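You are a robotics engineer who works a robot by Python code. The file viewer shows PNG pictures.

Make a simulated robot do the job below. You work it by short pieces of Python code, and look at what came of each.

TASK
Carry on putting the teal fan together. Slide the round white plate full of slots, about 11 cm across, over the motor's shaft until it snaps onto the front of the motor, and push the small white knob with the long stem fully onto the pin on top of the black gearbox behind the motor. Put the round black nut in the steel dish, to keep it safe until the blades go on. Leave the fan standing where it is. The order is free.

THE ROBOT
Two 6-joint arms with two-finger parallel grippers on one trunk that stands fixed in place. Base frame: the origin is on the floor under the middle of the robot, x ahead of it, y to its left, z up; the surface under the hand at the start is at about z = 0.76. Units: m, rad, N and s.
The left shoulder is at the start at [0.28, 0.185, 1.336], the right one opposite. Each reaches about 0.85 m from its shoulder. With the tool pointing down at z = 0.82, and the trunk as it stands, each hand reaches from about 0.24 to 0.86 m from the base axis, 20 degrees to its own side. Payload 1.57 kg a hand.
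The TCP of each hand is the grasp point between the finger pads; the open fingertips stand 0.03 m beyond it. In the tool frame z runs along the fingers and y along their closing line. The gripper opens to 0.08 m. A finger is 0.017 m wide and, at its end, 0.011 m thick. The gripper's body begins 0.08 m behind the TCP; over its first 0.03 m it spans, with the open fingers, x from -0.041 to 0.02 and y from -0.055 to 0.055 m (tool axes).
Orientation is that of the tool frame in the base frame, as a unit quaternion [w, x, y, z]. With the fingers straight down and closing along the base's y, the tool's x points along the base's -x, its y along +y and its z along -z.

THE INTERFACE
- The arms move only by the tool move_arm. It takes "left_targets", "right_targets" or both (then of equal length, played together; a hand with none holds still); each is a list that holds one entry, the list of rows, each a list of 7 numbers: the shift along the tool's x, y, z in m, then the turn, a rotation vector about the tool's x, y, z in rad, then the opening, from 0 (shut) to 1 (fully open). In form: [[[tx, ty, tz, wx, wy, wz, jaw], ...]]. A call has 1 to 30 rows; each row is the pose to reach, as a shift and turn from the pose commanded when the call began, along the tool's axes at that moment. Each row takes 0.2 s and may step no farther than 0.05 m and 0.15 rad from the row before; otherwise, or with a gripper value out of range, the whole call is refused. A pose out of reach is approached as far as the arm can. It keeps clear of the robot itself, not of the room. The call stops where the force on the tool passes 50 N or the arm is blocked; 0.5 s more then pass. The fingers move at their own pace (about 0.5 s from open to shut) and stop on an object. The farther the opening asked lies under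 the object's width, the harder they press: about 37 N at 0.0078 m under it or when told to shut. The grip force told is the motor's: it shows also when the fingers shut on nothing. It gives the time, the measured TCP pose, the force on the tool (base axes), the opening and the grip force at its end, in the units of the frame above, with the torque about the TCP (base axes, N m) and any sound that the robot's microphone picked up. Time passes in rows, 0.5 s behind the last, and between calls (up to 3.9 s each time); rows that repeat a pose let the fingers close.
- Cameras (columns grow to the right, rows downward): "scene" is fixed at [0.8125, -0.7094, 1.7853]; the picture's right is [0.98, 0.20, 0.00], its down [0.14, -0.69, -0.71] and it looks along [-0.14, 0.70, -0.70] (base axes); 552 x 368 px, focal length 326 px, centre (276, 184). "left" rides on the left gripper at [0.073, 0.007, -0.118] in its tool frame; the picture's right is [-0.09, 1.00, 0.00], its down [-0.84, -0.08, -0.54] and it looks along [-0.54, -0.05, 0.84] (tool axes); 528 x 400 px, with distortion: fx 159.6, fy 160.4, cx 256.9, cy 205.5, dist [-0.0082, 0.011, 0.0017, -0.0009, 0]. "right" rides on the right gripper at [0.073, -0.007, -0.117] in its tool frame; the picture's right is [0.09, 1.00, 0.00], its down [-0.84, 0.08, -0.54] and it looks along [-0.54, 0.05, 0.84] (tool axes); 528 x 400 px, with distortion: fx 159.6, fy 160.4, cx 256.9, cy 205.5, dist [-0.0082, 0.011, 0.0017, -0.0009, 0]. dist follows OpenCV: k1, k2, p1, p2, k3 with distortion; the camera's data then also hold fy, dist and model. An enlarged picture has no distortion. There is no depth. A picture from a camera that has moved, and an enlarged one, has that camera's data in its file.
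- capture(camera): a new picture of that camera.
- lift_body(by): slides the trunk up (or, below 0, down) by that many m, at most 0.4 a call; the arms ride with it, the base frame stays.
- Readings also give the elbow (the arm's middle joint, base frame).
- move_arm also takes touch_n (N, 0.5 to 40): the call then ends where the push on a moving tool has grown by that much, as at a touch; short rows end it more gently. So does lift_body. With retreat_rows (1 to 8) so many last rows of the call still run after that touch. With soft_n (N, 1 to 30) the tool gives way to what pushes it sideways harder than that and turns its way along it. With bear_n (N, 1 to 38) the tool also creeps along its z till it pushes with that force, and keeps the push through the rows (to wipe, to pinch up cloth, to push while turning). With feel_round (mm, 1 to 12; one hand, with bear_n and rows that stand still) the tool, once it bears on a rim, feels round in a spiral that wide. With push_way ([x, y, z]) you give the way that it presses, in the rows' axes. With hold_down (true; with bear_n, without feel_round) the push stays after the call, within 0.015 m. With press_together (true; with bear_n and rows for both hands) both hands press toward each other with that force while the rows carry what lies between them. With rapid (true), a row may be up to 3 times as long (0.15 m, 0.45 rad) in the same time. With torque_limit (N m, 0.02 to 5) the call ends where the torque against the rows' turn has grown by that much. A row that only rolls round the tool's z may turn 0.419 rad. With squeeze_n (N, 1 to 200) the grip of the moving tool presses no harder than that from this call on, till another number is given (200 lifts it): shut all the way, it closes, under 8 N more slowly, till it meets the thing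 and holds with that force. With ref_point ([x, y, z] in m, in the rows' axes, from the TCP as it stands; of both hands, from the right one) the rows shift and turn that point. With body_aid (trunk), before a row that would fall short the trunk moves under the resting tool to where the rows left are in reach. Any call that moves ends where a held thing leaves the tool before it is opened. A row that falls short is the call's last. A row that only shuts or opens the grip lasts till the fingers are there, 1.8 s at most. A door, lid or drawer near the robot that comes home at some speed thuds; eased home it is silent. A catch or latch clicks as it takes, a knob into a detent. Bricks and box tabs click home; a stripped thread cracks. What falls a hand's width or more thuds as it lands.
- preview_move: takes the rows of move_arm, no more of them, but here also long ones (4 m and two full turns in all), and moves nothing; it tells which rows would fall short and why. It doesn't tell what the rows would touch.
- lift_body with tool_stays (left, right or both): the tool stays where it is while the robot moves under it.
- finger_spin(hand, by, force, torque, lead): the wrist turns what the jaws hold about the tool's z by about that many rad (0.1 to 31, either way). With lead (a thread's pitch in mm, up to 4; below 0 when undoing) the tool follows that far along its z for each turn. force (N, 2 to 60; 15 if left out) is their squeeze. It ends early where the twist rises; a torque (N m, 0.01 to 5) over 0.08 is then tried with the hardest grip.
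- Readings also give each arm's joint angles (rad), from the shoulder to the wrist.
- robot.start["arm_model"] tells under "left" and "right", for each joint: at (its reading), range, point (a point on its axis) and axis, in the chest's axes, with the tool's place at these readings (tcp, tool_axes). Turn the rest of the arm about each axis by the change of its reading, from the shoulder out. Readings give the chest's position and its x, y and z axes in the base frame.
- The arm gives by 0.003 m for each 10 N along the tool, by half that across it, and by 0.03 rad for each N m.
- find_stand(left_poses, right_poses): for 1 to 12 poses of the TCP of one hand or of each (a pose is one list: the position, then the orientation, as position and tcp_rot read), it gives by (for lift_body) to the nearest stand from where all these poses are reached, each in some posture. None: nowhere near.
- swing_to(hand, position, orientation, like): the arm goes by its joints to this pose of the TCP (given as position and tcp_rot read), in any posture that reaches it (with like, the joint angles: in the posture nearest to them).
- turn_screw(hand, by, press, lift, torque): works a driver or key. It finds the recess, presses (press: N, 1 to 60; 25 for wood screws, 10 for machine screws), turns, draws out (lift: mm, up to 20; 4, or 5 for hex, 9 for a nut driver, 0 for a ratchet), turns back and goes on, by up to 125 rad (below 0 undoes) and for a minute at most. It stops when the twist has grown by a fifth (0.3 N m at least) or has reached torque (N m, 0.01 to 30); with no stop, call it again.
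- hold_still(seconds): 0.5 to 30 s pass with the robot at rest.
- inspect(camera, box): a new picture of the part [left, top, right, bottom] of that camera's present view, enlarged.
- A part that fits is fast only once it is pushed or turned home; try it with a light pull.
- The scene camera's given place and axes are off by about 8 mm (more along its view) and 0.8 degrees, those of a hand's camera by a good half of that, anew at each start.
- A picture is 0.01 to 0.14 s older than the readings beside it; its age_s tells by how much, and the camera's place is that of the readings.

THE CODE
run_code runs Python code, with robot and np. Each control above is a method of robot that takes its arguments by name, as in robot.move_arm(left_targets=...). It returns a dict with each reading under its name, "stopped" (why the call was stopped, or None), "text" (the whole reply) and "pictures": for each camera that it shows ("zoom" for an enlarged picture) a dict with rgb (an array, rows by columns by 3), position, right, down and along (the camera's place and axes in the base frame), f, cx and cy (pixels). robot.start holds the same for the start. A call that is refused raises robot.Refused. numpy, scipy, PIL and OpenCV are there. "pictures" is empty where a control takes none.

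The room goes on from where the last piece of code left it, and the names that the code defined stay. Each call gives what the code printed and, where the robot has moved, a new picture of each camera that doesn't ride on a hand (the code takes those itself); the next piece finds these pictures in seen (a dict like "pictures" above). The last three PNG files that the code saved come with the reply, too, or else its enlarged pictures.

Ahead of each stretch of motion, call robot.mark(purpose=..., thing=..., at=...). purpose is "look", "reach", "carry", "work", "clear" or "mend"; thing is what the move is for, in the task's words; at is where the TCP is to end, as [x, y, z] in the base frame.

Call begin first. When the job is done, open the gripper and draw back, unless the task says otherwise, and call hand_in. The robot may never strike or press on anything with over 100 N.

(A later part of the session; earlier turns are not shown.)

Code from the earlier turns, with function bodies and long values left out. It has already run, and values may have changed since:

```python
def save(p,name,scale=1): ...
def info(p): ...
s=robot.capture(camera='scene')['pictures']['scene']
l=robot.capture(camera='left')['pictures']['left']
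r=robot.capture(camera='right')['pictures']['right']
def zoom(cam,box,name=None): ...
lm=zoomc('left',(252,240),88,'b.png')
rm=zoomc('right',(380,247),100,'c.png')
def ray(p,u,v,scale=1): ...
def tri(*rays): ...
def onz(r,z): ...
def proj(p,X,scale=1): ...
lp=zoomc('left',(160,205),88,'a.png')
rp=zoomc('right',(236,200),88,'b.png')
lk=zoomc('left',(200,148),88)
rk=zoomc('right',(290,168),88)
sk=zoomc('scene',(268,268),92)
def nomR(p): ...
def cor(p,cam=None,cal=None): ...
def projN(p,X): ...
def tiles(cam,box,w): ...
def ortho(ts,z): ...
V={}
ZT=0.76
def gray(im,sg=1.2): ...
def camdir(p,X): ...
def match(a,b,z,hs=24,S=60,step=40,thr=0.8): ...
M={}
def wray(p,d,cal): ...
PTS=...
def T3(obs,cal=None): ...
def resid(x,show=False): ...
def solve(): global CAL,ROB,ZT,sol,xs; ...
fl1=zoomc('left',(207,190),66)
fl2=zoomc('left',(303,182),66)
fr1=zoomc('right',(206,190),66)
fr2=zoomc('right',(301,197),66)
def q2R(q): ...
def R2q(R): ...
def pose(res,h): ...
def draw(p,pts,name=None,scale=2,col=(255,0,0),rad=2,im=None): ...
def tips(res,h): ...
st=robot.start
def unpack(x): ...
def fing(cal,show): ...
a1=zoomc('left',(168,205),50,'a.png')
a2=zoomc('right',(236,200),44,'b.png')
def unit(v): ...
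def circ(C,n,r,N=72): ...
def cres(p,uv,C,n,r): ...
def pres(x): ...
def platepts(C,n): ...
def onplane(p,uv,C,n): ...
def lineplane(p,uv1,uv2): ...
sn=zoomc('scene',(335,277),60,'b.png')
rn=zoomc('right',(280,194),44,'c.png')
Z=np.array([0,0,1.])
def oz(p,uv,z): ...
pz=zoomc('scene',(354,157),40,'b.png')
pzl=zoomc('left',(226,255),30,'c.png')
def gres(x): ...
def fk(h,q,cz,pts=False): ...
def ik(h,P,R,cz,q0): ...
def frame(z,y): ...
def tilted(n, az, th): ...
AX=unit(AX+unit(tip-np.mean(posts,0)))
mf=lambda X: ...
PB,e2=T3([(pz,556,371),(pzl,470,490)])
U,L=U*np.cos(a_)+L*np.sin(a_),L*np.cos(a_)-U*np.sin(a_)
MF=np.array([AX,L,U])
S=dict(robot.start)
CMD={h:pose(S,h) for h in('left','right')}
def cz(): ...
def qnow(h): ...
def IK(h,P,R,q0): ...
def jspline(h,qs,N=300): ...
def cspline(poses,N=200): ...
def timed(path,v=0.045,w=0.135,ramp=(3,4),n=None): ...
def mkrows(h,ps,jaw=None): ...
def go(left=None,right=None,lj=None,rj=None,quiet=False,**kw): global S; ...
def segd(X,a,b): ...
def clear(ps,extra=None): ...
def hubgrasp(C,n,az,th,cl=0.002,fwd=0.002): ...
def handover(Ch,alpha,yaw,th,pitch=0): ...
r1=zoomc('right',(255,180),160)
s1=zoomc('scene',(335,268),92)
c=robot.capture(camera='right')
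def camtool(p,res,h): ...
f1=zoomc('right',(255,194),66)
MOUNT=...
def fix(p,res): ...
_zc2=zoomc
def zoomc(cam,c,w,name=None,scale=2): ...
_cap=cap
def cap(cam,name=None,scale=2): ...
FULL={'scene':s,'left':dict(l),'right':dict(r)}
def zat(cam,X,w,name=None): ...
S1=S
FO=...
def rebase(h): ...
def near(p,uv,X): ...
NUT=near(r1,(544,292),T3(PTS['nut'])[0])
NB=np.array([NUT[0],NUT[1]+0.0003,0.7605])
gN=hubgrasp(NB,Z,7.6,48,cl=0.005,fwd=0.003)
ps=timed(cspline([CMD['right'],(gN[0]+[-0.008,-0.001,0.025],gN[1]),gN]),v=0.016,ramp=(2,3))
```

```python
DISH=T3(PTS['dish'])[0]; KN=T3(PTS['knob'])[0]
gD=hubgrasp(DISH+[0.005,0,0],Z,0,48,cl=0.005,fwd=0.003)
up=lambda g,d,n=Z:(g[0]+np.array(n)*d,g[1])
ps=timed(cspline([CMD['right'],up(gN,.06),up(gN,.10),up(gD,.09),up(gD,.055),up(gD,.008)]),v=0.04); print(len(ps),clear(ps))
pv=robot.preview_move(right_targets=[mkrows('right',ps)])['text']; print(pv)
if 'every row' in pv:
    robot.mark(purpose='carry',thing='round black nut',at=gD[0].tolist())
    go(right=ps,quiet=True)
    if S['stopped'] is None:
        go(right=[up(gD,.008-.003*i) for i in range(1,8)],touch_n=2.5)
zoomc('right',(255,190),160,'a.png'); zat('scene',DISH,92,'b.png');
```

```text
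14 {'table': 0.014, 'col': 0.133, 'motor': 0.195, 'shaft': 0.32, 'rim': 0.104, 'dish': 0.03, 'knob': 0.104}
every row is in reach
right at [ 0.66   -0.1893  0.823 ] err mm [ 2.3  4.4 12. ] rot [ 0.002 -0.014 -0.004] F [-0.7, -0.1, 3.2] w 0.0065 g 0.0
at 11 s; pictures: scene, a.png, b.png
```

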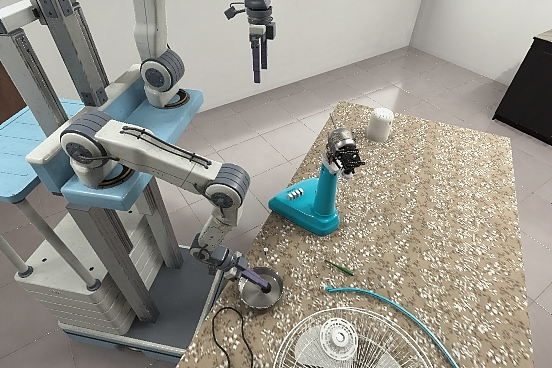

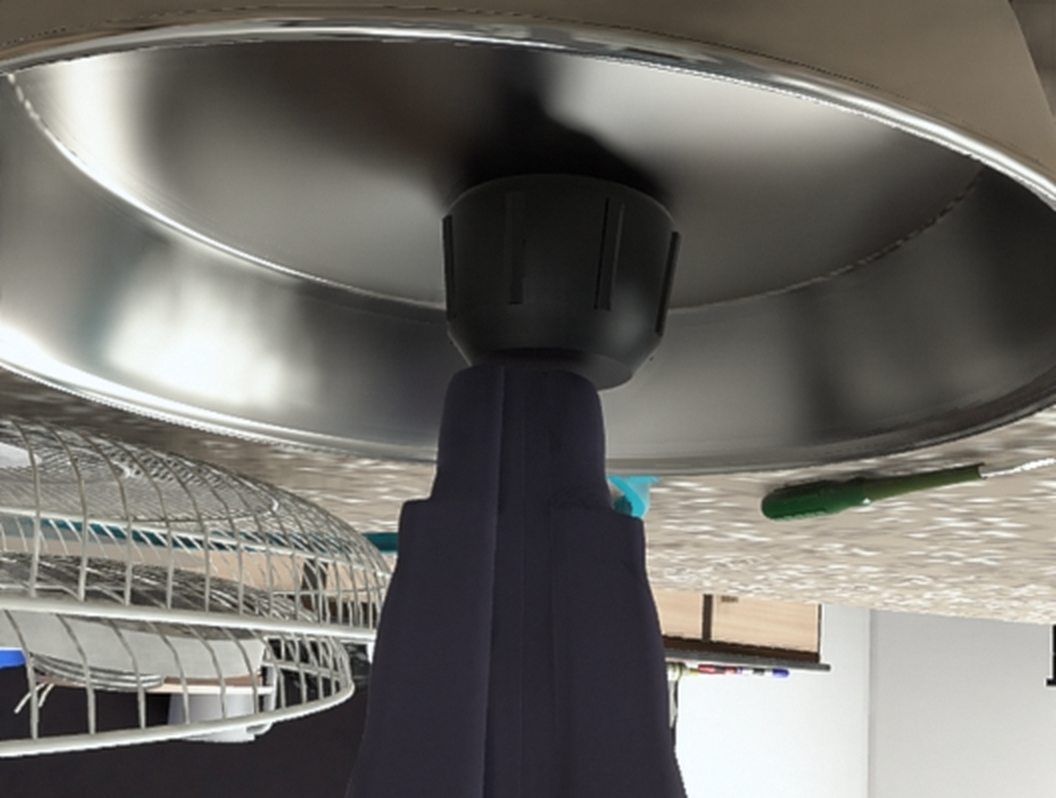

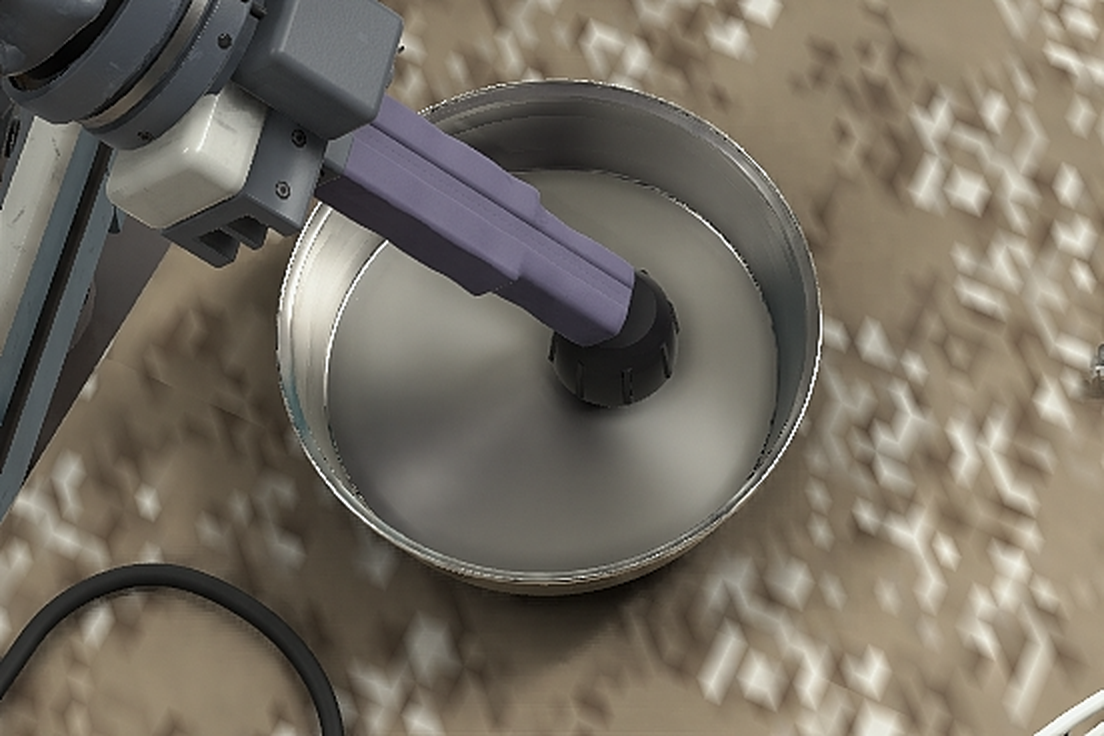

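```python
print(S['stopped']); print(S['text'])
```

```text
stopped in row 13 (right hand): the held thing left the tool; the commanded pose is now the measured one
clock: 10.5
left_position: [0.5975, 0.1761, 1.3834]
left_tcp_rot: [0.0, 0.0, 1.0, -0.001]
left_wrist_force: [0.4, 0.1, 0.0]
left_wrist_torque: [-0.02, 0.04, 0.0]
left_width: 0.0798
left_grip_force: 0.0
left_joint angles: [-0.03, -0.017, 0.0, 1.901, 0.0, 1.257, 0.03]
left_elbow: [0.3109, 0.1842, 1.6649]
right_position: [0.66, -0.1893, 0.823]
right_tcp_rot: [0.413, 0.002, 0.911, 0.0]
right_wrist_force: [-0.7, -0.1, 3.2]
right_wrist_torque: [0.02, -0.05, -0.01]
right_width: 0.0065
right_grip_force: 0.0
right_joint angles: [0.021, 1.738, 0.0, 1.895, -0.016, -1.342, -0.007]
right_elbow: [0.5973, -0.1924, 1.2452]
right joints allow a turn about the tool's z of: [2.967, -2.967]
trunk travel left (down, up): [-0.931, 0.059]
chest position: [0.2788, -0.0001, 1.3373]
chest axes: [[1.0, -0.0001, 0.0001], [0.0001, 1.0, -0.0001], [-0.0001, 0.0001, 1.0]]
stopped in row 13 (right hand): the held thing left the tool; the commanded pose is now the measured one
at 11 s; pictures: none, as the robot has not moved
```

```python
kr=zat('right',KN-[0,0,.015],66,'a.png'); ks=zat('scene',KN-[0,0,.015],40,'b.png')
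KB=np.array([KN[0],KN[1],0.76])
for czz in(1.337,1.39,1.2,1.05):
  for az in(20,35):
    for th in(62,66,70):
        g=hubgrasp(KB,Z,az,th,cl=0.002,fwd=0.002); q,e=ik('right',*g,czz,[-.3,1.7,0,1.9,0,-1.7,0]); print(czz,az,th,q,round(e,4))
for az in(10,20,30):
    g=hubgrasp(PB,U,az,68); print(az,ik('right',*g,cz(),[-.3,1,0,1.7,0,-.5,0]))
for th in(62,66,70):
    g=hubgrasp(KB,Z,21,th,cl=0.002,fwd=0.002)
    print(th,robot.preview_move(right_targets=[mkrows('right',[up(CMD['right'],.05),up(g,.07),g],.4)])['text'])
```

```text
1.337 20 62 [-0.3949  2.014   0.      1.6077  0.0405 -1.5616  0.0213] 0.0
1.337 20 66 [-0.3972  2.0687  0.      1.5473  0.044  -1.6257  0.0221] 0.0
1.337 20 70 [-0.3993  2.1248  0.      1.4777  0.0475 -1.6819  0.0226] 0.0
1.337 35 62 [-0.0936  2.0002  0.      1.5812 -0.4542 -1.4725 -0.213 ] 0.0
1.337 35 66 [-0.0713  2.0539  0.      1.5194 -0.489  -1.5292 -0.2166] 0.0
1.337 35 70 [-0.0506  2.1092  0.      1.4483 -0.5229 -1.5794 -0.2162] 0.0
1.39 20 62 [-0.395   2.1759  0.      1.333   0.0408 -1.449   0.0167] 0.0
1.39 20 66 [-0.3972  2.2356  0.      1.2559  0.044  -1.5012  0.0167] 0.0
1.39 20 70 [-0.3994  2.299   0.      1.1649  0.0472 -1.5435  0.0161] 0.0
1.39 35 62 [-0.0936  2.1656  0.      1.3038 -0.4616 -1.372  -0.1629] 0.0
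1.39 35 66 [-0.0713  2.2249  0.      1.2242 -0.4947 -1.4196 -0.1577] 0.0
1.39 35 70 [-0.0506  2.2885  0.      1.13   -0.5265 -1.4591 -0.1465] 0.0
1.2 20 62 [-0.3949  1.6358  0.      2.1516  0.0409 -1.7272  0.028 ] 0.0
1.2 20 66 [-0.3972  1.6928  0.      2.1128  0.0452 -1.8151  0.0307] 0.0
1.2 20 70 [-0.3993  1.7485  0.      2.0671  0.0497 -1.8948  0.0332] 0.0
1.2 35 62 [-0.0936  1.6151  0.      2.1242 -0.4523 -1.6145 -0.2821] 0.0
1.2 35 66 [-0.0713  1.6699  0.      2.0847 -0.4923 -1.6892 -0.3021] 0.0
1.2 35 70 [-0.0506  1.724   0.      2.0385 -0.5331 -1.7566 -0.3198] 0.0
1.05 20 62 [-0.3956  1.1698  0.      2.5656  0.0419 -1.6791  0.0264] 0.0063
1.05 20 66 [-0.3973  1.2378  0.      2.5656  0.0455 -1.8142  0.0307] 0.0014
1.05 20 70 [-0.3992  1.3085  0.      2.5451  0.0504 -1.9328  0.0352] 0.0
1.05 35 62 [-0.0936  1.1345  0.      2.5522 -0.4519 -1.5671 -0.2591] 0.0
1.05 35 66 [-0.0713  1.2057  0.      2.534  -0.4916 -1.676  -0.295 ] 0.0
1.05 35 70 [-0.0505  1.2751  0.      2.5081 -0.5352 -1.7745 -0.3306] 0.0
10 (array([-0.3714,  0.7727,  0.    ,  1.7525,  0.0814, -0.414 ,  0.2465]), 2.5383127047127806e-09)
20 (array([-0.2876,  0.7914,  0.    ,  1.7631, -0.3981, -0.5151,  0.5693]), 1.2498974719380787e-08)
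30 (array([-0.207 ,  0.831 ,  0.    ,  1.7278, -0.7446, -0.6399,  0.76  ]), 2.8910667167057185e-13)
62 every row is in reach
66 every row is in reach
70 right hand would fall short: row 3 (row 3: the arm would meet the robot's body; short by 0.012 m and 0.0 rad; the last pose is in reach with the trunk moved by -0.05 m; with body_aid the robot looks for a place from which the rows are in reach)
at 11 s; pictures: scene, a.png, b.png
```

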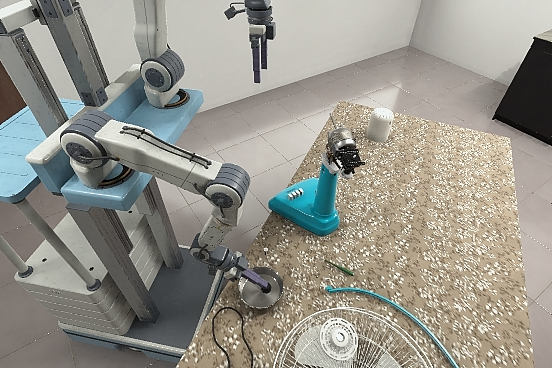

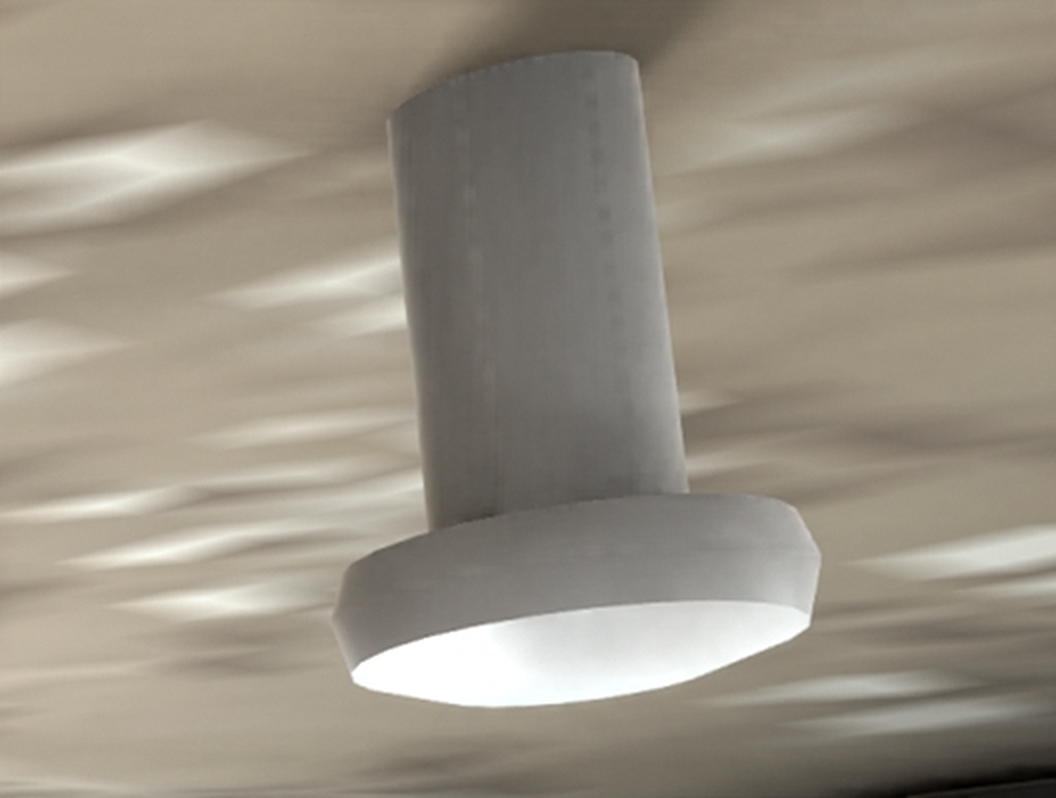

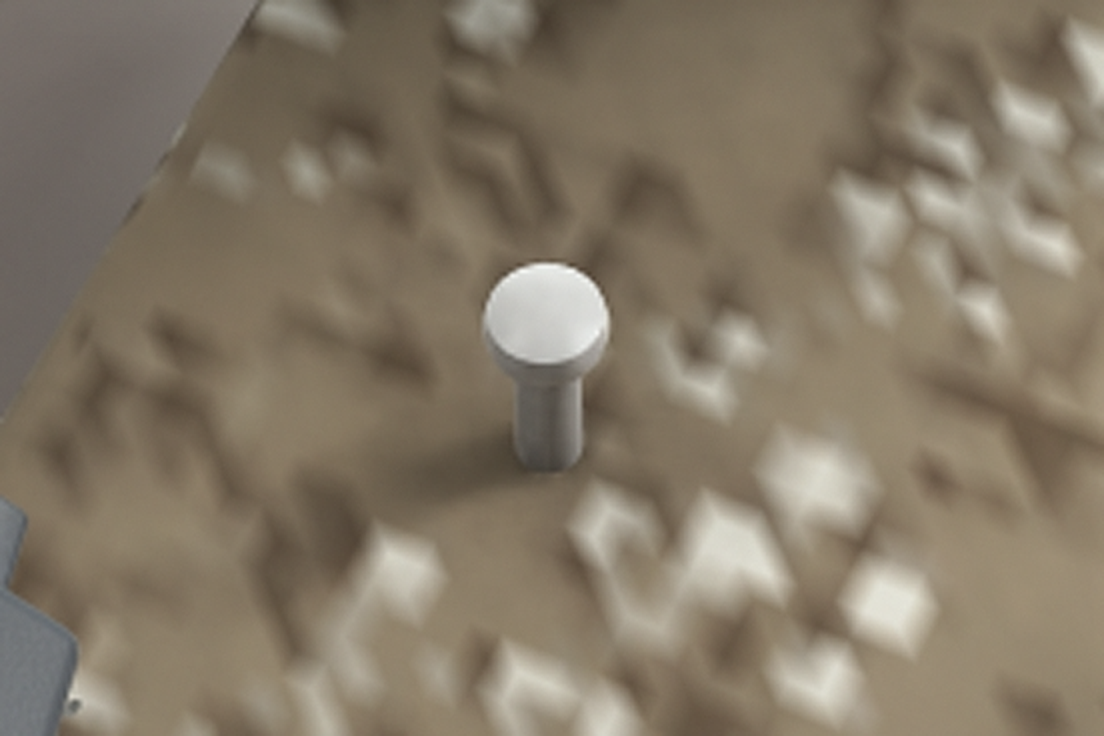

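```python
def axial(p,uv,B,n):
    o,d=ray(cor(p),*uv,2); X,e=tri((o,d),(B,n)); return round(float((X-B)@n)*1000,1),round(2000*abs(float((o-B)@unit(np.cross(d,n))))/2,1)
for uv in [(387,122),(638,62),(428,531),(689,492),(346,572),(797,508),(332,620),(821,560),(353,680),(812,620)]: print(uv,axial(kr,uv,KB,Z))
print(T3([(kr,582,650),(ks,546,314)]))
for az in(21,28,33):
  for th in(67,69,72):
    g=hubgrasp(KB,Z,az,th,cl=0.0,fwd=-0.002)
    print(az,th,clear([g]),robot.preview_move(right_targets=[mkrows('right',[up(CMD['right'],.05),up(g,.07),g],.4)])['text'][:110])
```

```text
(387, 122) (-1.7, 4.5)
(638, 62) (-1.8, 4.8)
(428, 531) (21.9, 4.4)
(689, 492) (22.0, 4.8)
(346, 572) (23.6, 7.6)
(797, 508) (23.7, 8.3)
(332, 620) (26.2, 8.3)
(821, 560) (26.5, 8.8)
(353, 680) (29.7, 7.8)
(812, 620) (29.5, 8.3)
(array([ 0.6497, -0.0407,  0.7893]), [0.0003, 0.0003])
21 67 {'table': -0.02, 'col': 0.201, 'motor': 0.413, 'shaft': 0.491, 'rim': 0.29, 'dish': 0.035, 'knob': 0.034} every row is in reach
21 69 {'table': -0.026, 'col': 0.202, 'motor': 0.413, 'shaft': 0.492, 'rim': 0.29, 'dish': 0.035, 'knob': 0.034} right hand would fall short: row 3 (row 3: the arm would meet the robot's body; short by 0.01 m and 0.0 rad; t
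21 72 {'table': -0.036, 'col': 0.202, 'motor': 0.414, 'shaft': 0.492, 'rim': 0.29, 'dish': 0.036, 'knob': 0.033} right hand would fall short: row 3 (row 3: the arm would meet the robot's body; short by 0.025 m and 0.0 rad; 
28 67 {'table': -0.02, 'col': 0.206, 'motor': 0.412, 'shaft': 0.494, 'rim': 0.288, 'dish': 0.026, 'knob': 0.034} every row is in reach
28 69 {'table': -0.026, 'col': 0.206, 'motor': 0.412, 'shaft': 0.494, 'rim': 0.289, 'dish': 0.027, 'knob': 0.034} every row is in reach
28 72 {'table': -0.036, 'col': 0.207, 'motor': 0.412, 'shaft': 0.494, 'rim': 0.29, 'dish': 0.027, 'knob': 0.033} right hand would fall short: row 3 (row 3: the arm would meet the robot's body; short by 0.013 m and 0.0 rad; 
33 67 {'table': -0.02, 'col': 0.209, 'motor': 0.41, 'shaft': 0.496, 'rim': 0.279, 'dish': 0.016, 'knob': 0.034} every row is in reach
33 69 {'table': -0.026, 'col': 0.21, 'motor': 0.41, 'shaft': 0.496, 'rim': 0.28, 'dish': 0.019, 'knob': 0.034} every row is in reach
33 72 {'table': -0.036, 'col': 0.211, 'motor': 0.41, 'shaft': 0.496, 'rim': 0.282, 'dish': 0.022, 'knob': 0.033} right hand would fall short: row 3 (row 3: the arm would meet the robot's body; short by 0.007 m and 0.0 rad;
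at 11 s; pictures: scene
```

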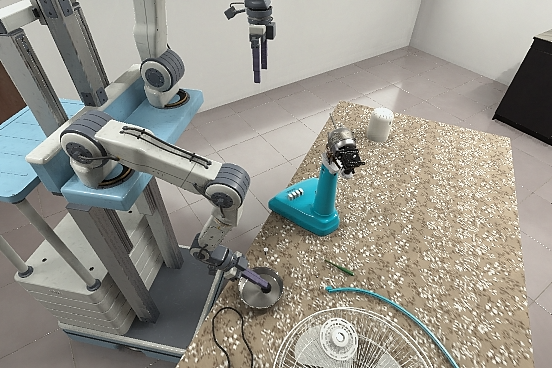

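```python
print('table edge',oz(sk,(405,0),.76),oz(sk,(0,640),.76))
gK=hubgrasp(KB,Z,27,67,cl=0.002,fwd=0.0)
c0=CMD['right']
ps=timed(cspline([c0,up(c0,.045),up(c0,.07),up(gK,.10),up(gK,.065),up(gK,.014)]),v=0.032); print(len(ps),clear(ps))
print([ (P+R@np.array([.085,0,-.11])).round(3).tolist() for P,R in ps[-3:]])
jw=np.r_[0,np.linspace(.1,.45,4),[.45]*(len(ps)-5)]
pv=robot.preview_move(right_targets=[mkrows('right',ps,jw)])['text']; print(pv)
if 'every row' in pv:
    robot.mark(purpose='reach',thing='small white knob with the long stem',at=gK[0].tolist())
    go(right=ps,rj=jw,squeeze_n=200)
k1=zoomc('right',(255,188),88); k2=zat('scene',KB+[0,0,.02],60)
def knobpts(B,n): return np.vstack([circ(B,n,.0046,16),circ(B+n*.0254,n,.008,20),circ(B+n*.0313,n,.008,20)])
draw(k1,np.vstack([knobpts(KB,Z),tips(S,'right')]),'a.png');draw(k2,np.vstack([knobpts(KB,Z),tips(S,'right')]),'b.png');
```

```text
table edge [0.5939 0.028  0.76  ] [ 0.5329 -0.2144  0.76  ]
12 {'table': -0.004, 'col': 0.203, 'motor': 0.335, 'shaft': 0.422, 'rim': 0.155, 'dish': 0.028, 'knob': 0.031}
[[0.508, -0.113, 0.775], [0.508, -0.113, 0.764], [0.508, -0.113, 0.76]]
every row is in reach
right at [ 0.6279 -0.0527  0.7963] err mm [-0.2 -0.3  0.8] rot [ 0.004  0.008 -0.001] F [-0.4, 0.7, -0.3] w 0.0362 g 0.0
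clock: 13.6
left_position: [0.5977, 0.1761, 1.3835]
left_tcp_rot: [0.0, 0.0, 1.0, -0.001]
left_wrist_force: [0.1, 0.3, 0.0]
left_wrist_torque: [0.01, -0.02, -0.02]
left_width: 0.0798
left_grip_force: 0.1
left_joint angles: [-0.03, -0.017, 0.0, 1.901, 0.0, 1.257, 0.03]
left_elbow: [0.3109, 0.1842, 1.6649]
right_position: [0.6279, -0.0527, 0.7963]
right_tcp_rot: [0.534, -0.193, 0.813, 0.131]
right_wrist_force: [-0.4, 0.7, -0.3]
right_wrist_torque: [0.03, -0.01, -0.01]
right_width: 0.0362
right_grip_force: 0.0
right_joint angles: [-0.23, 2.032, 0.0, 1.616, -0.223, -1.66, -0.11]
right_elbow: [0.5491, -0.1213, 1.1566]
right joints allow a turn about the tool's z of: [2.967, -2.793]
trunk travel left (down, up): [-0.931, 0.059]
chest position: [0.279, -0.0002, 1.3374]
chest axes: [[1.0, 0.0, -0.0001], [0.0, 1.0, 0.0], [0.0001, 0.0, 1.0]]
at 14 s; pictures: scene, a.png, b.png
```

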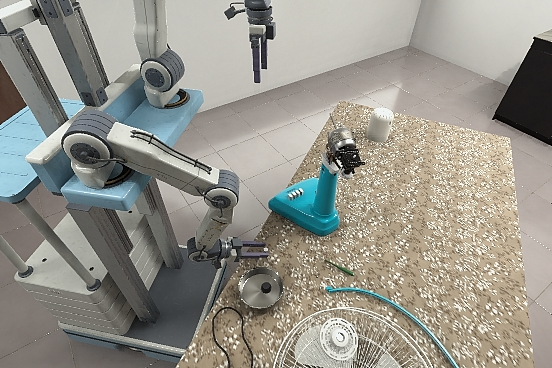

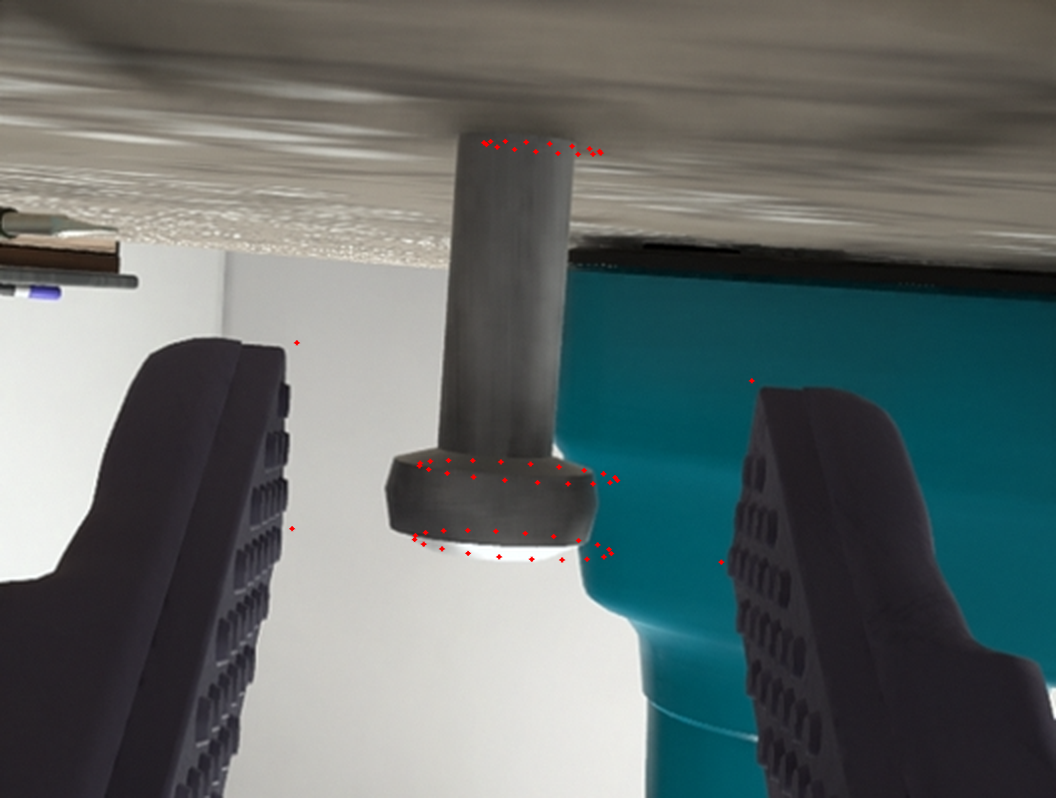

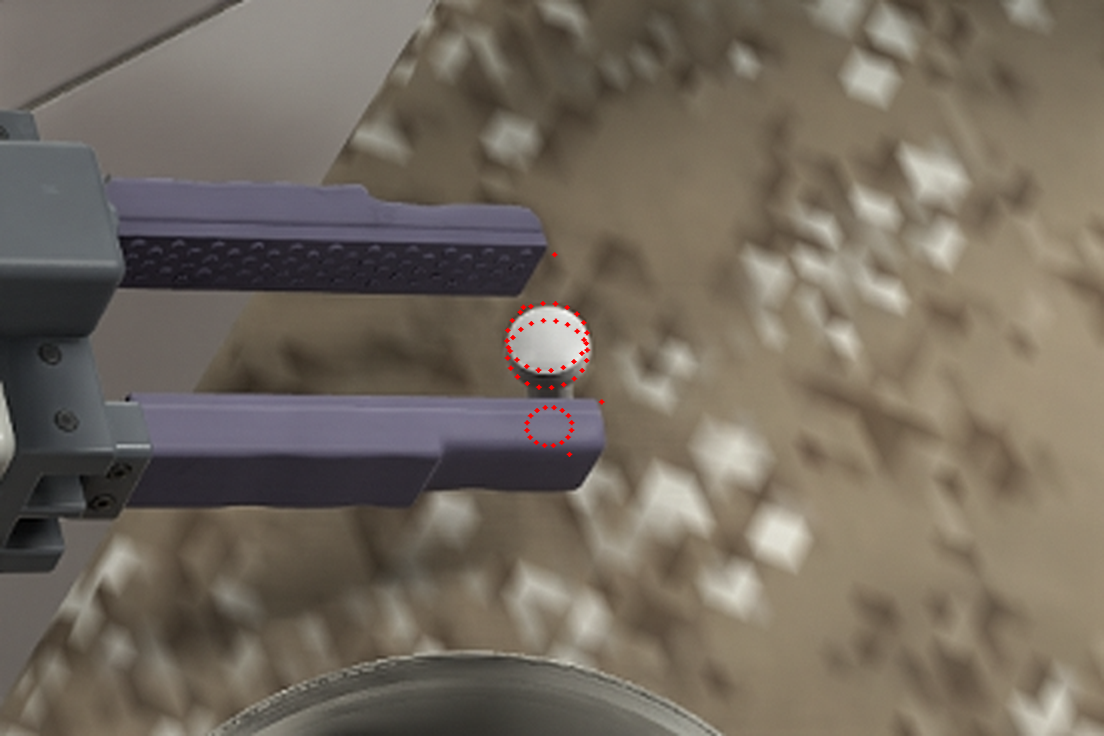

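```python
KB2=near(k1,(517,137),KB); print(KB2-KB)
rebase('right')
gK=hubgrasp(KB2,Z,27,67,cl=0.0016,fwd=0.001)
go(right=timed(cspline([CMD['right'],gK]),v=0.008,ramp=(1.5,2)),quiet=True); print(S['stopped'])
k1=zoomc('right',(255,194),88); k2=zat('scene',KB+[0,0,.02],60)
draw(k1,np.vstack([knobpts(KB,Z),tips(S,'right')]),'a.png');draw(k2,np.vstack([knobpts(KB,Z),tips(S,'right')]),'b.png');
k3=zat('left',KB+[0,0,.02],33);draw(k3,np.vstack([circ(KB,Z,.0046,12),tips(S,'right')]),'c.png');
```

```text
[ 0.0009 -0.0018 -0.0006]
right at [ 0.6304 -0.0532  0.7805] err mm [ 0.5  0.5 -0. ] rot [-0.002 -0.001 -0.001] F [-0.3, 1.0, -0.9] w 0.0362 g 0.1
None
at 15 s; pictures: scene, a.png, b.png, c.png
```

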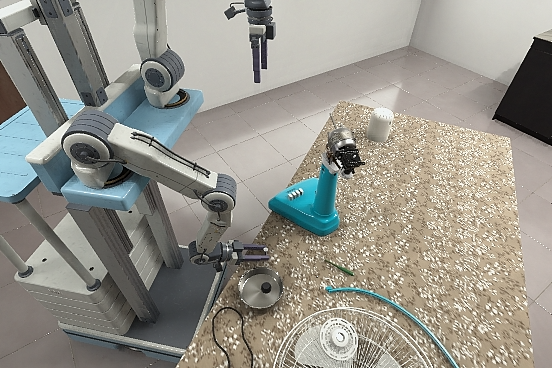

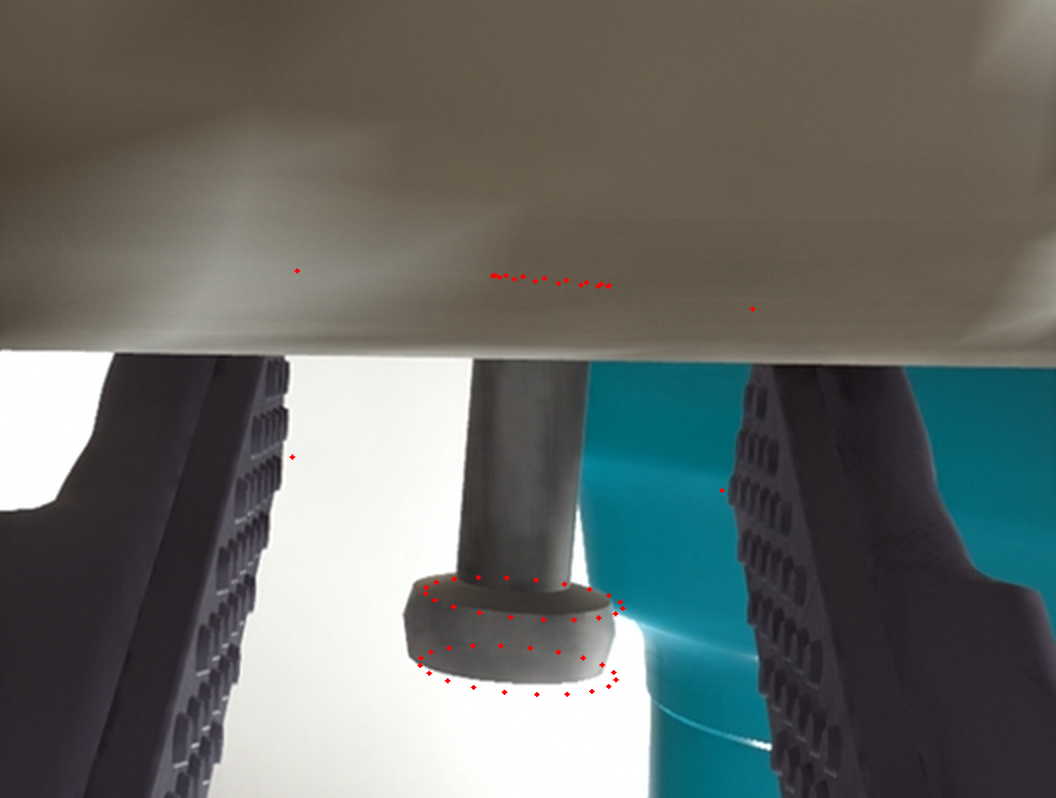

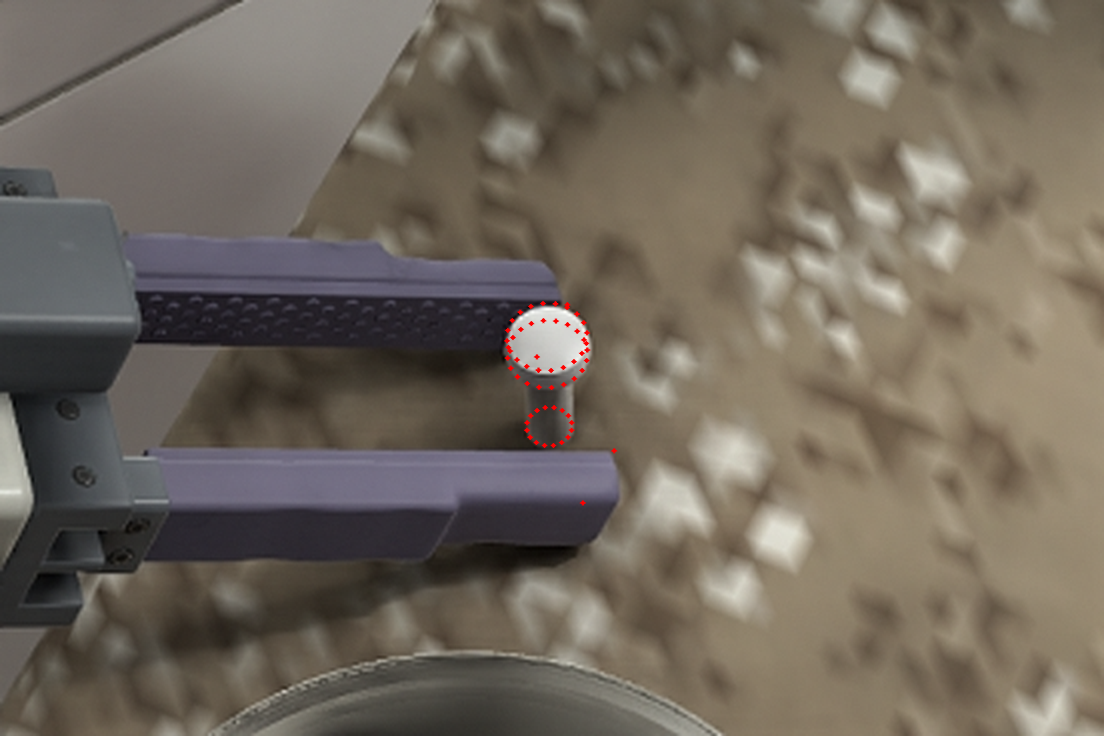

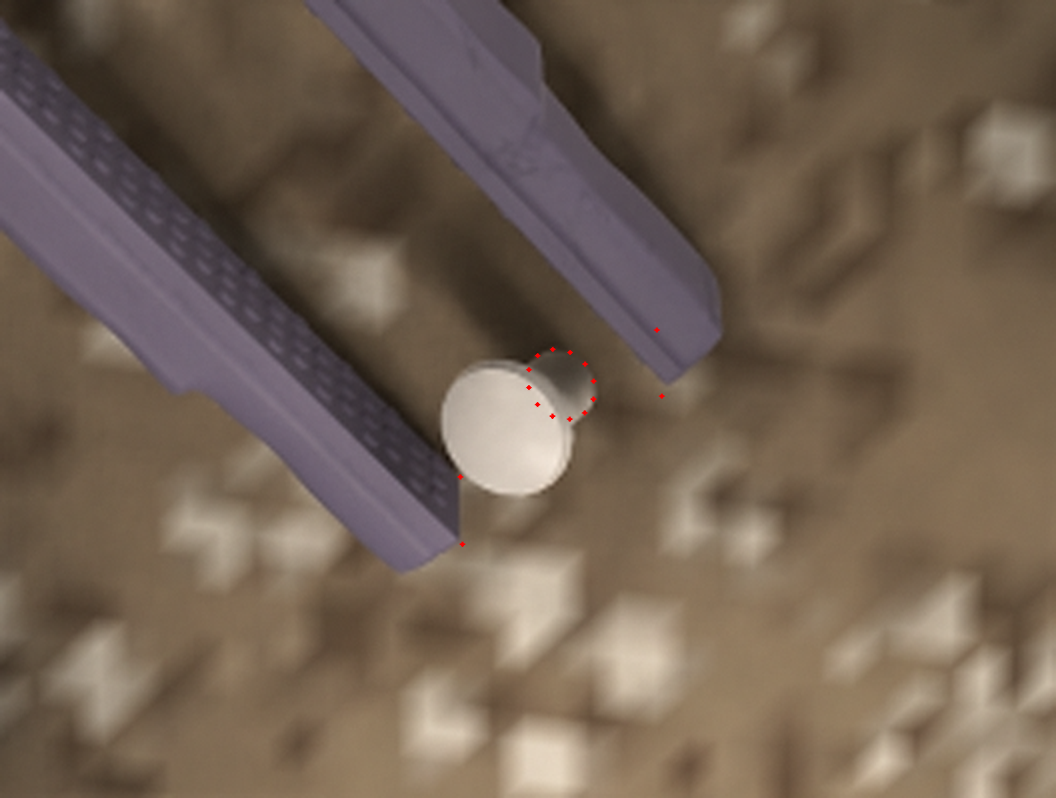

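```python
go(right=[CMD['right']]*3,rj=[.2,.1,0.0])
k1=zoomc('right',(255,194),88,'a.png'); k2=zat('scene',KB+[0,0,.02],60,'b.png'); k3=zat('left',KB+[0,0,.02],33,'c.png')
```

```text
right at [ 0.6306 -0.0533  0.78  ] err mm [ 0.7  0.4 -0.5] rot [-0.002 -0.001 -0.001] F [-0.4, 0.7, 0.1] w 0.0085 g 37.0
clock: 16.1
left_position: [0.5977, 0.176, 1.3835]
left_tcp_rot: [0.0, 0.0, 1.0, -0.001]
left_wrist_force: [0.3, 0.5, 0.1]
left_mean force: [0.01, 0.04, 0.14]
left_wrist_torque: [0.0, -0.01, 0.0]
left_width: 0.0798
left_grip_force: 0.1
left_joint angles: [-0.03, -0.017, 0.0, 1.901, 0.0, 1.258, 0.03]
left_elbow: [0.3109, 0.1842, 1.6649]
right_position: [0.6306, -0.0533, 0.78]
right_tcp_rot: [0.537, -0.195, 0.811, 0.128]
right_wrist_force: [-0.4, 0.7, 0.1]
right_mean force: [-0.15, 0.04, 0.01]
right_wrist_torque: [0.02, 0.0, -0.03]
right_width: 0.0085
right_grip_force: 37.0
right_joint angles: [-0.223, 2.08, 0.0, 1.527, -0.227, -1.623, -0.113]
right_elbow: [0.5428, -0.1261, 1.1459]
right joints allow a turn about the tool's z of: [2.967, -2.793]
trunk travel left (down, up): [-0.931, 0.059]
chest position: [0.279, -0.0002, 1.3374]
chest axes: [[1.0, 0.0, -0.0001], [0.0, 1.0, 0.0], [0.0001, 0.0, 1.0]]
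at 16 s; pictures: scene, a.png, b.png, c.png
```

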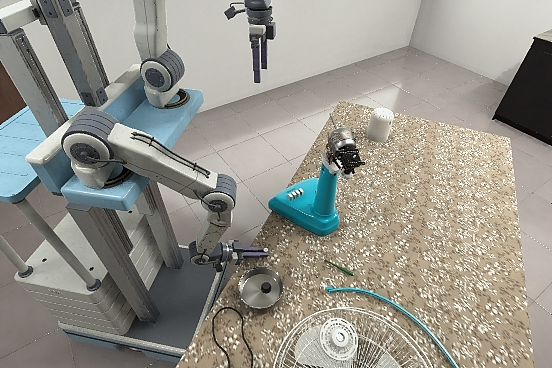

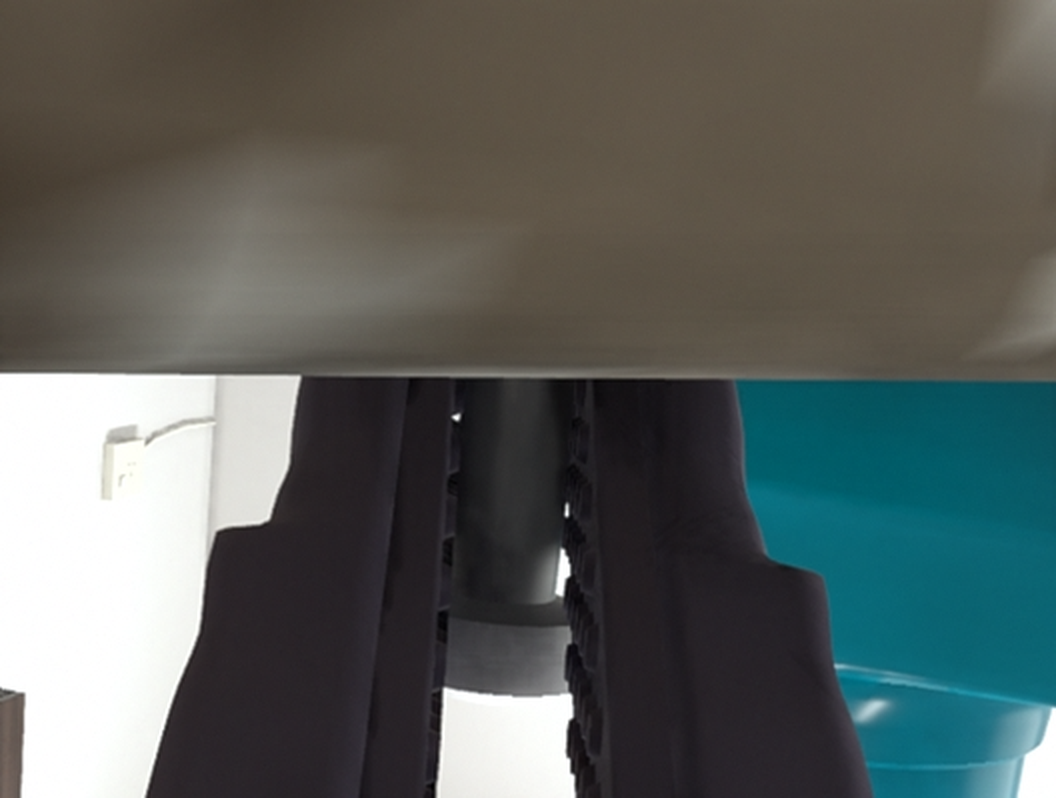

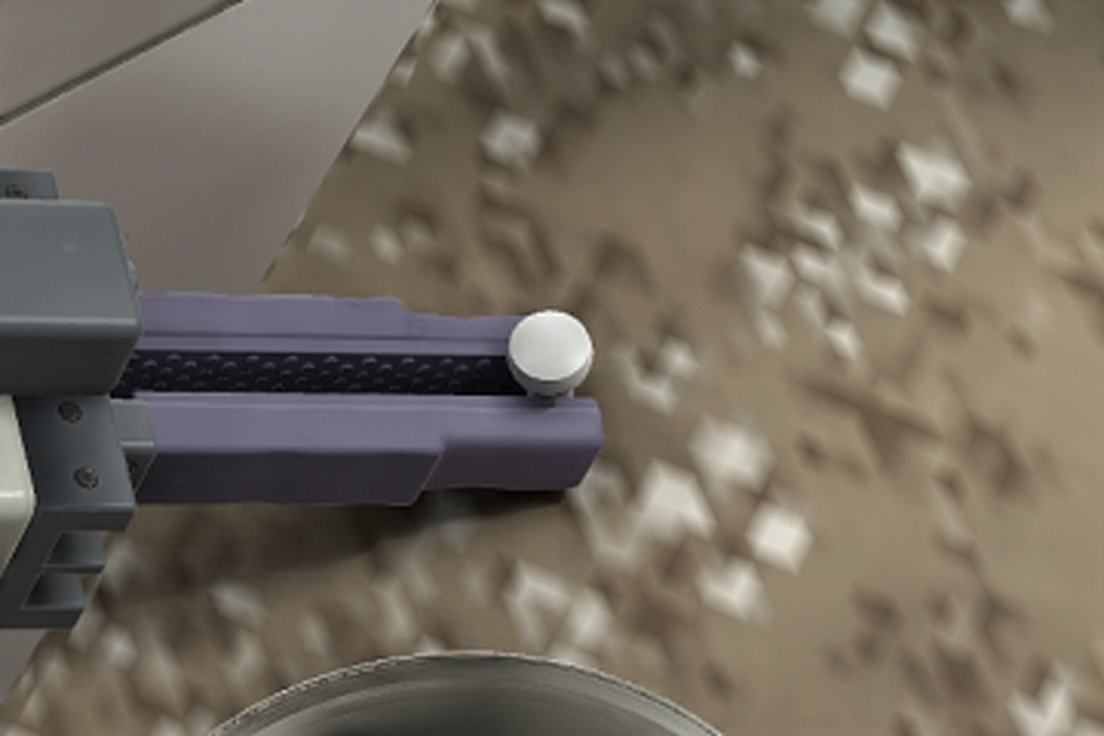

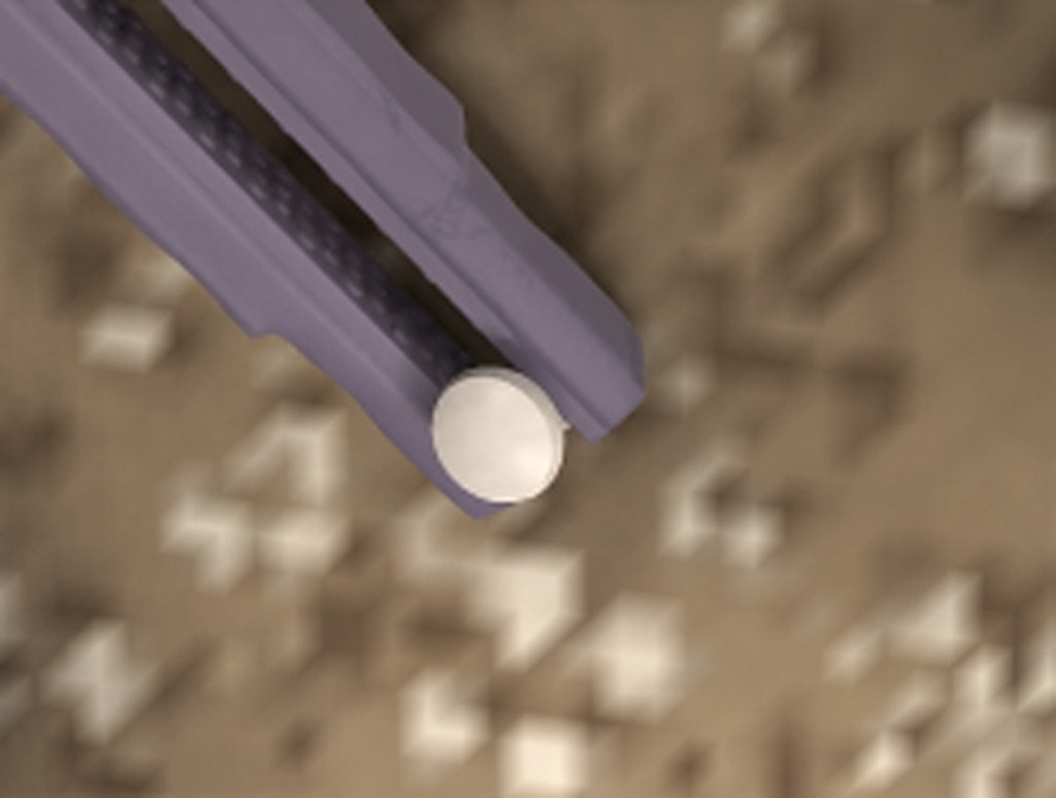

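```python
P,R=pose(S,'right')
kt=T3([(k2,550,346),(k3,497,438)]); print(kt)
kn_t=R.T@Z; kb_t=R.T@(np.array([kt[0][0],kt[0][1],0.7593])-P); print(kn_t,kb_t); kb_t[1]=0; kn_t[1]=0
tip=T3(PTS['tip'])[0]; pA=T3(PTS['postA'])[0]
posts=[onplane(lm,uv,pA,AX) for uv in [(611,562),(564,357),(662,318),(704,505)]]; MC=np.mean(posts,0)
PT=T3([(pz,584,331),(pzl,442,565)])[0]; PB=T3([(pz,556,371),(pzl,470,490)])[0]; print(PT,PB,MC,unit(tip-MC))
Rp=tilted(U,22,np.degrees(np.arccos(-kn_t[2]))); print(Rp@kn_t,U,MF@Rp)
gP=lambda h_:(PT+U*h_-Rp@kb_t,Rp)
c0=CMD['right']; fP=np.cross(Rp[:,1],U)
ps=timed(cspline([c0,up(c0,.12),(gP(.02)[0]-fP*.16,Rp),(gP(.06)[0]-fP*.04,Rp),gP(.035),gP(.007)])); print(len(ps),clear(ps))
print([mf(P+R@kb_t).tolist() for P,R in ps[-9:]])
pv=robot.preview_move(right_targets=[mkrows('right',ps)])['text']; print(pv)
if 'every row' in pv:
    robot.mark(purpose='carry',thing='small white knob with the long stem',at=gP(0)[0].tolist())
    go(right=ps)
def pinpts(): return np.vstack([circ(PT,U,.0023,10),circ(PB,U,.0085,20)])
def lookpin():
    global k1,k2,k3
    P,R=pose(S,'right'); kp=np.vstack([knobpts(P+R@kb_t,R@kn_t),pinpts()])
    k1=zoomc('right',(255,188),88); k2=zat('scene',PT+U*.015,46); k3=zat('left',PT+U*.012,33)
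    for p,n in zip((k1,k2,k3),'abc'): draw(p,kp,n+'.png',rad=1)
lookpin()
```

```text
(array([ 0.6507, -0.0426,  0.7899]), [0.0, 0.0])
[-0.9205 -0.0018 -0.3908] [0.0101 0.0005 0.0291]
[0.9011 0.0508 1.1984] [0.8994 0.0525 1.1914] [0.844  0.1653 1.1962] [-0.3867  0.8774  0.2839]
[ 0.2175 -0.2158  0.9519] [ 0.2175 -0.2158  0.9519] [[ 0.0102  0.9997 -0.0241]
 [-0.3907  0.0262  0.9202]
 [-0.9205  0.     -0.3908]]
18 {'table': -0.008, 'col': 0.083, 'motor': -0.003, 'shaft': 0.09, 'rim': 0.268, 'dish': 0.024, 'knob': 0.029}
[[-143.8, -164.1, -47.4], [-135.4, -148.6, -7.2], [-127.8, -128.7, 31.1], [-122.1, -101.4, 64.9], [-120.2, -62.8, 84.8], [-121.1, -24.6, 83.4], [-121.6, -2.9, 67.4], [-121.8, 2.0, 51.7], [-121.8, 2.3, 46.2]]
every row is in reach
right at [0.8865 0.0381 1.2273] err mm [ 0.   2.5 -0.1] rot [-0.002  0.     0.003] F [-0.8, 0.0, 0.3] w 0.0085 g 37.3
clock: 20.3
left_position: [0.5977, 0.1761, 1.3835]
left_tcp_rot: [0.0, 0.0, 1.0, -0.001]
left_wrist_force: [0.5, -0.5, 0.9]
left_wrist_torque: [0.02, 0.01, -0.03]
left_width: 0.0798
left_grip_force: 0.1
left_joint angles: [-0.03, -0.017, 0.0, 1.901, 0.0, 1.257, 0.03]
left_elbow: [0.3109, 0.1842, 1.6649]
right_position: [0.8865, 0.0381, 1.2273]
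right_tcp_rot: [0.462, -0.095, 0.855, 0.216]
right_wrist_force: [-0.8, 0.0, 0.3]
right_wrist_torque: [-0.01, -0.03, -0.01]
right_width: 0.0085
right_grip_force: 37.3
right_joint angles: [-0.267, 0.763, 0.0, 1.744, -0.555, -0.482, 0.689]
right_elbow: [0.5251, -0.123, 1.5508]
right joints allow a turn about the tool's z of: [2.269, -3.665]
trunk travel left (down, up): [-0.931, 0.059]
chest position: [0.279, -0.0002, 1.3373]
chest axes: [[1.0, 0.0, -0.0001], [0.0, 1.0, 0.0], [0.0001, 0.0, 1.0]]
at 20 s; pictures: scene, a.png, b.png, c.png
```

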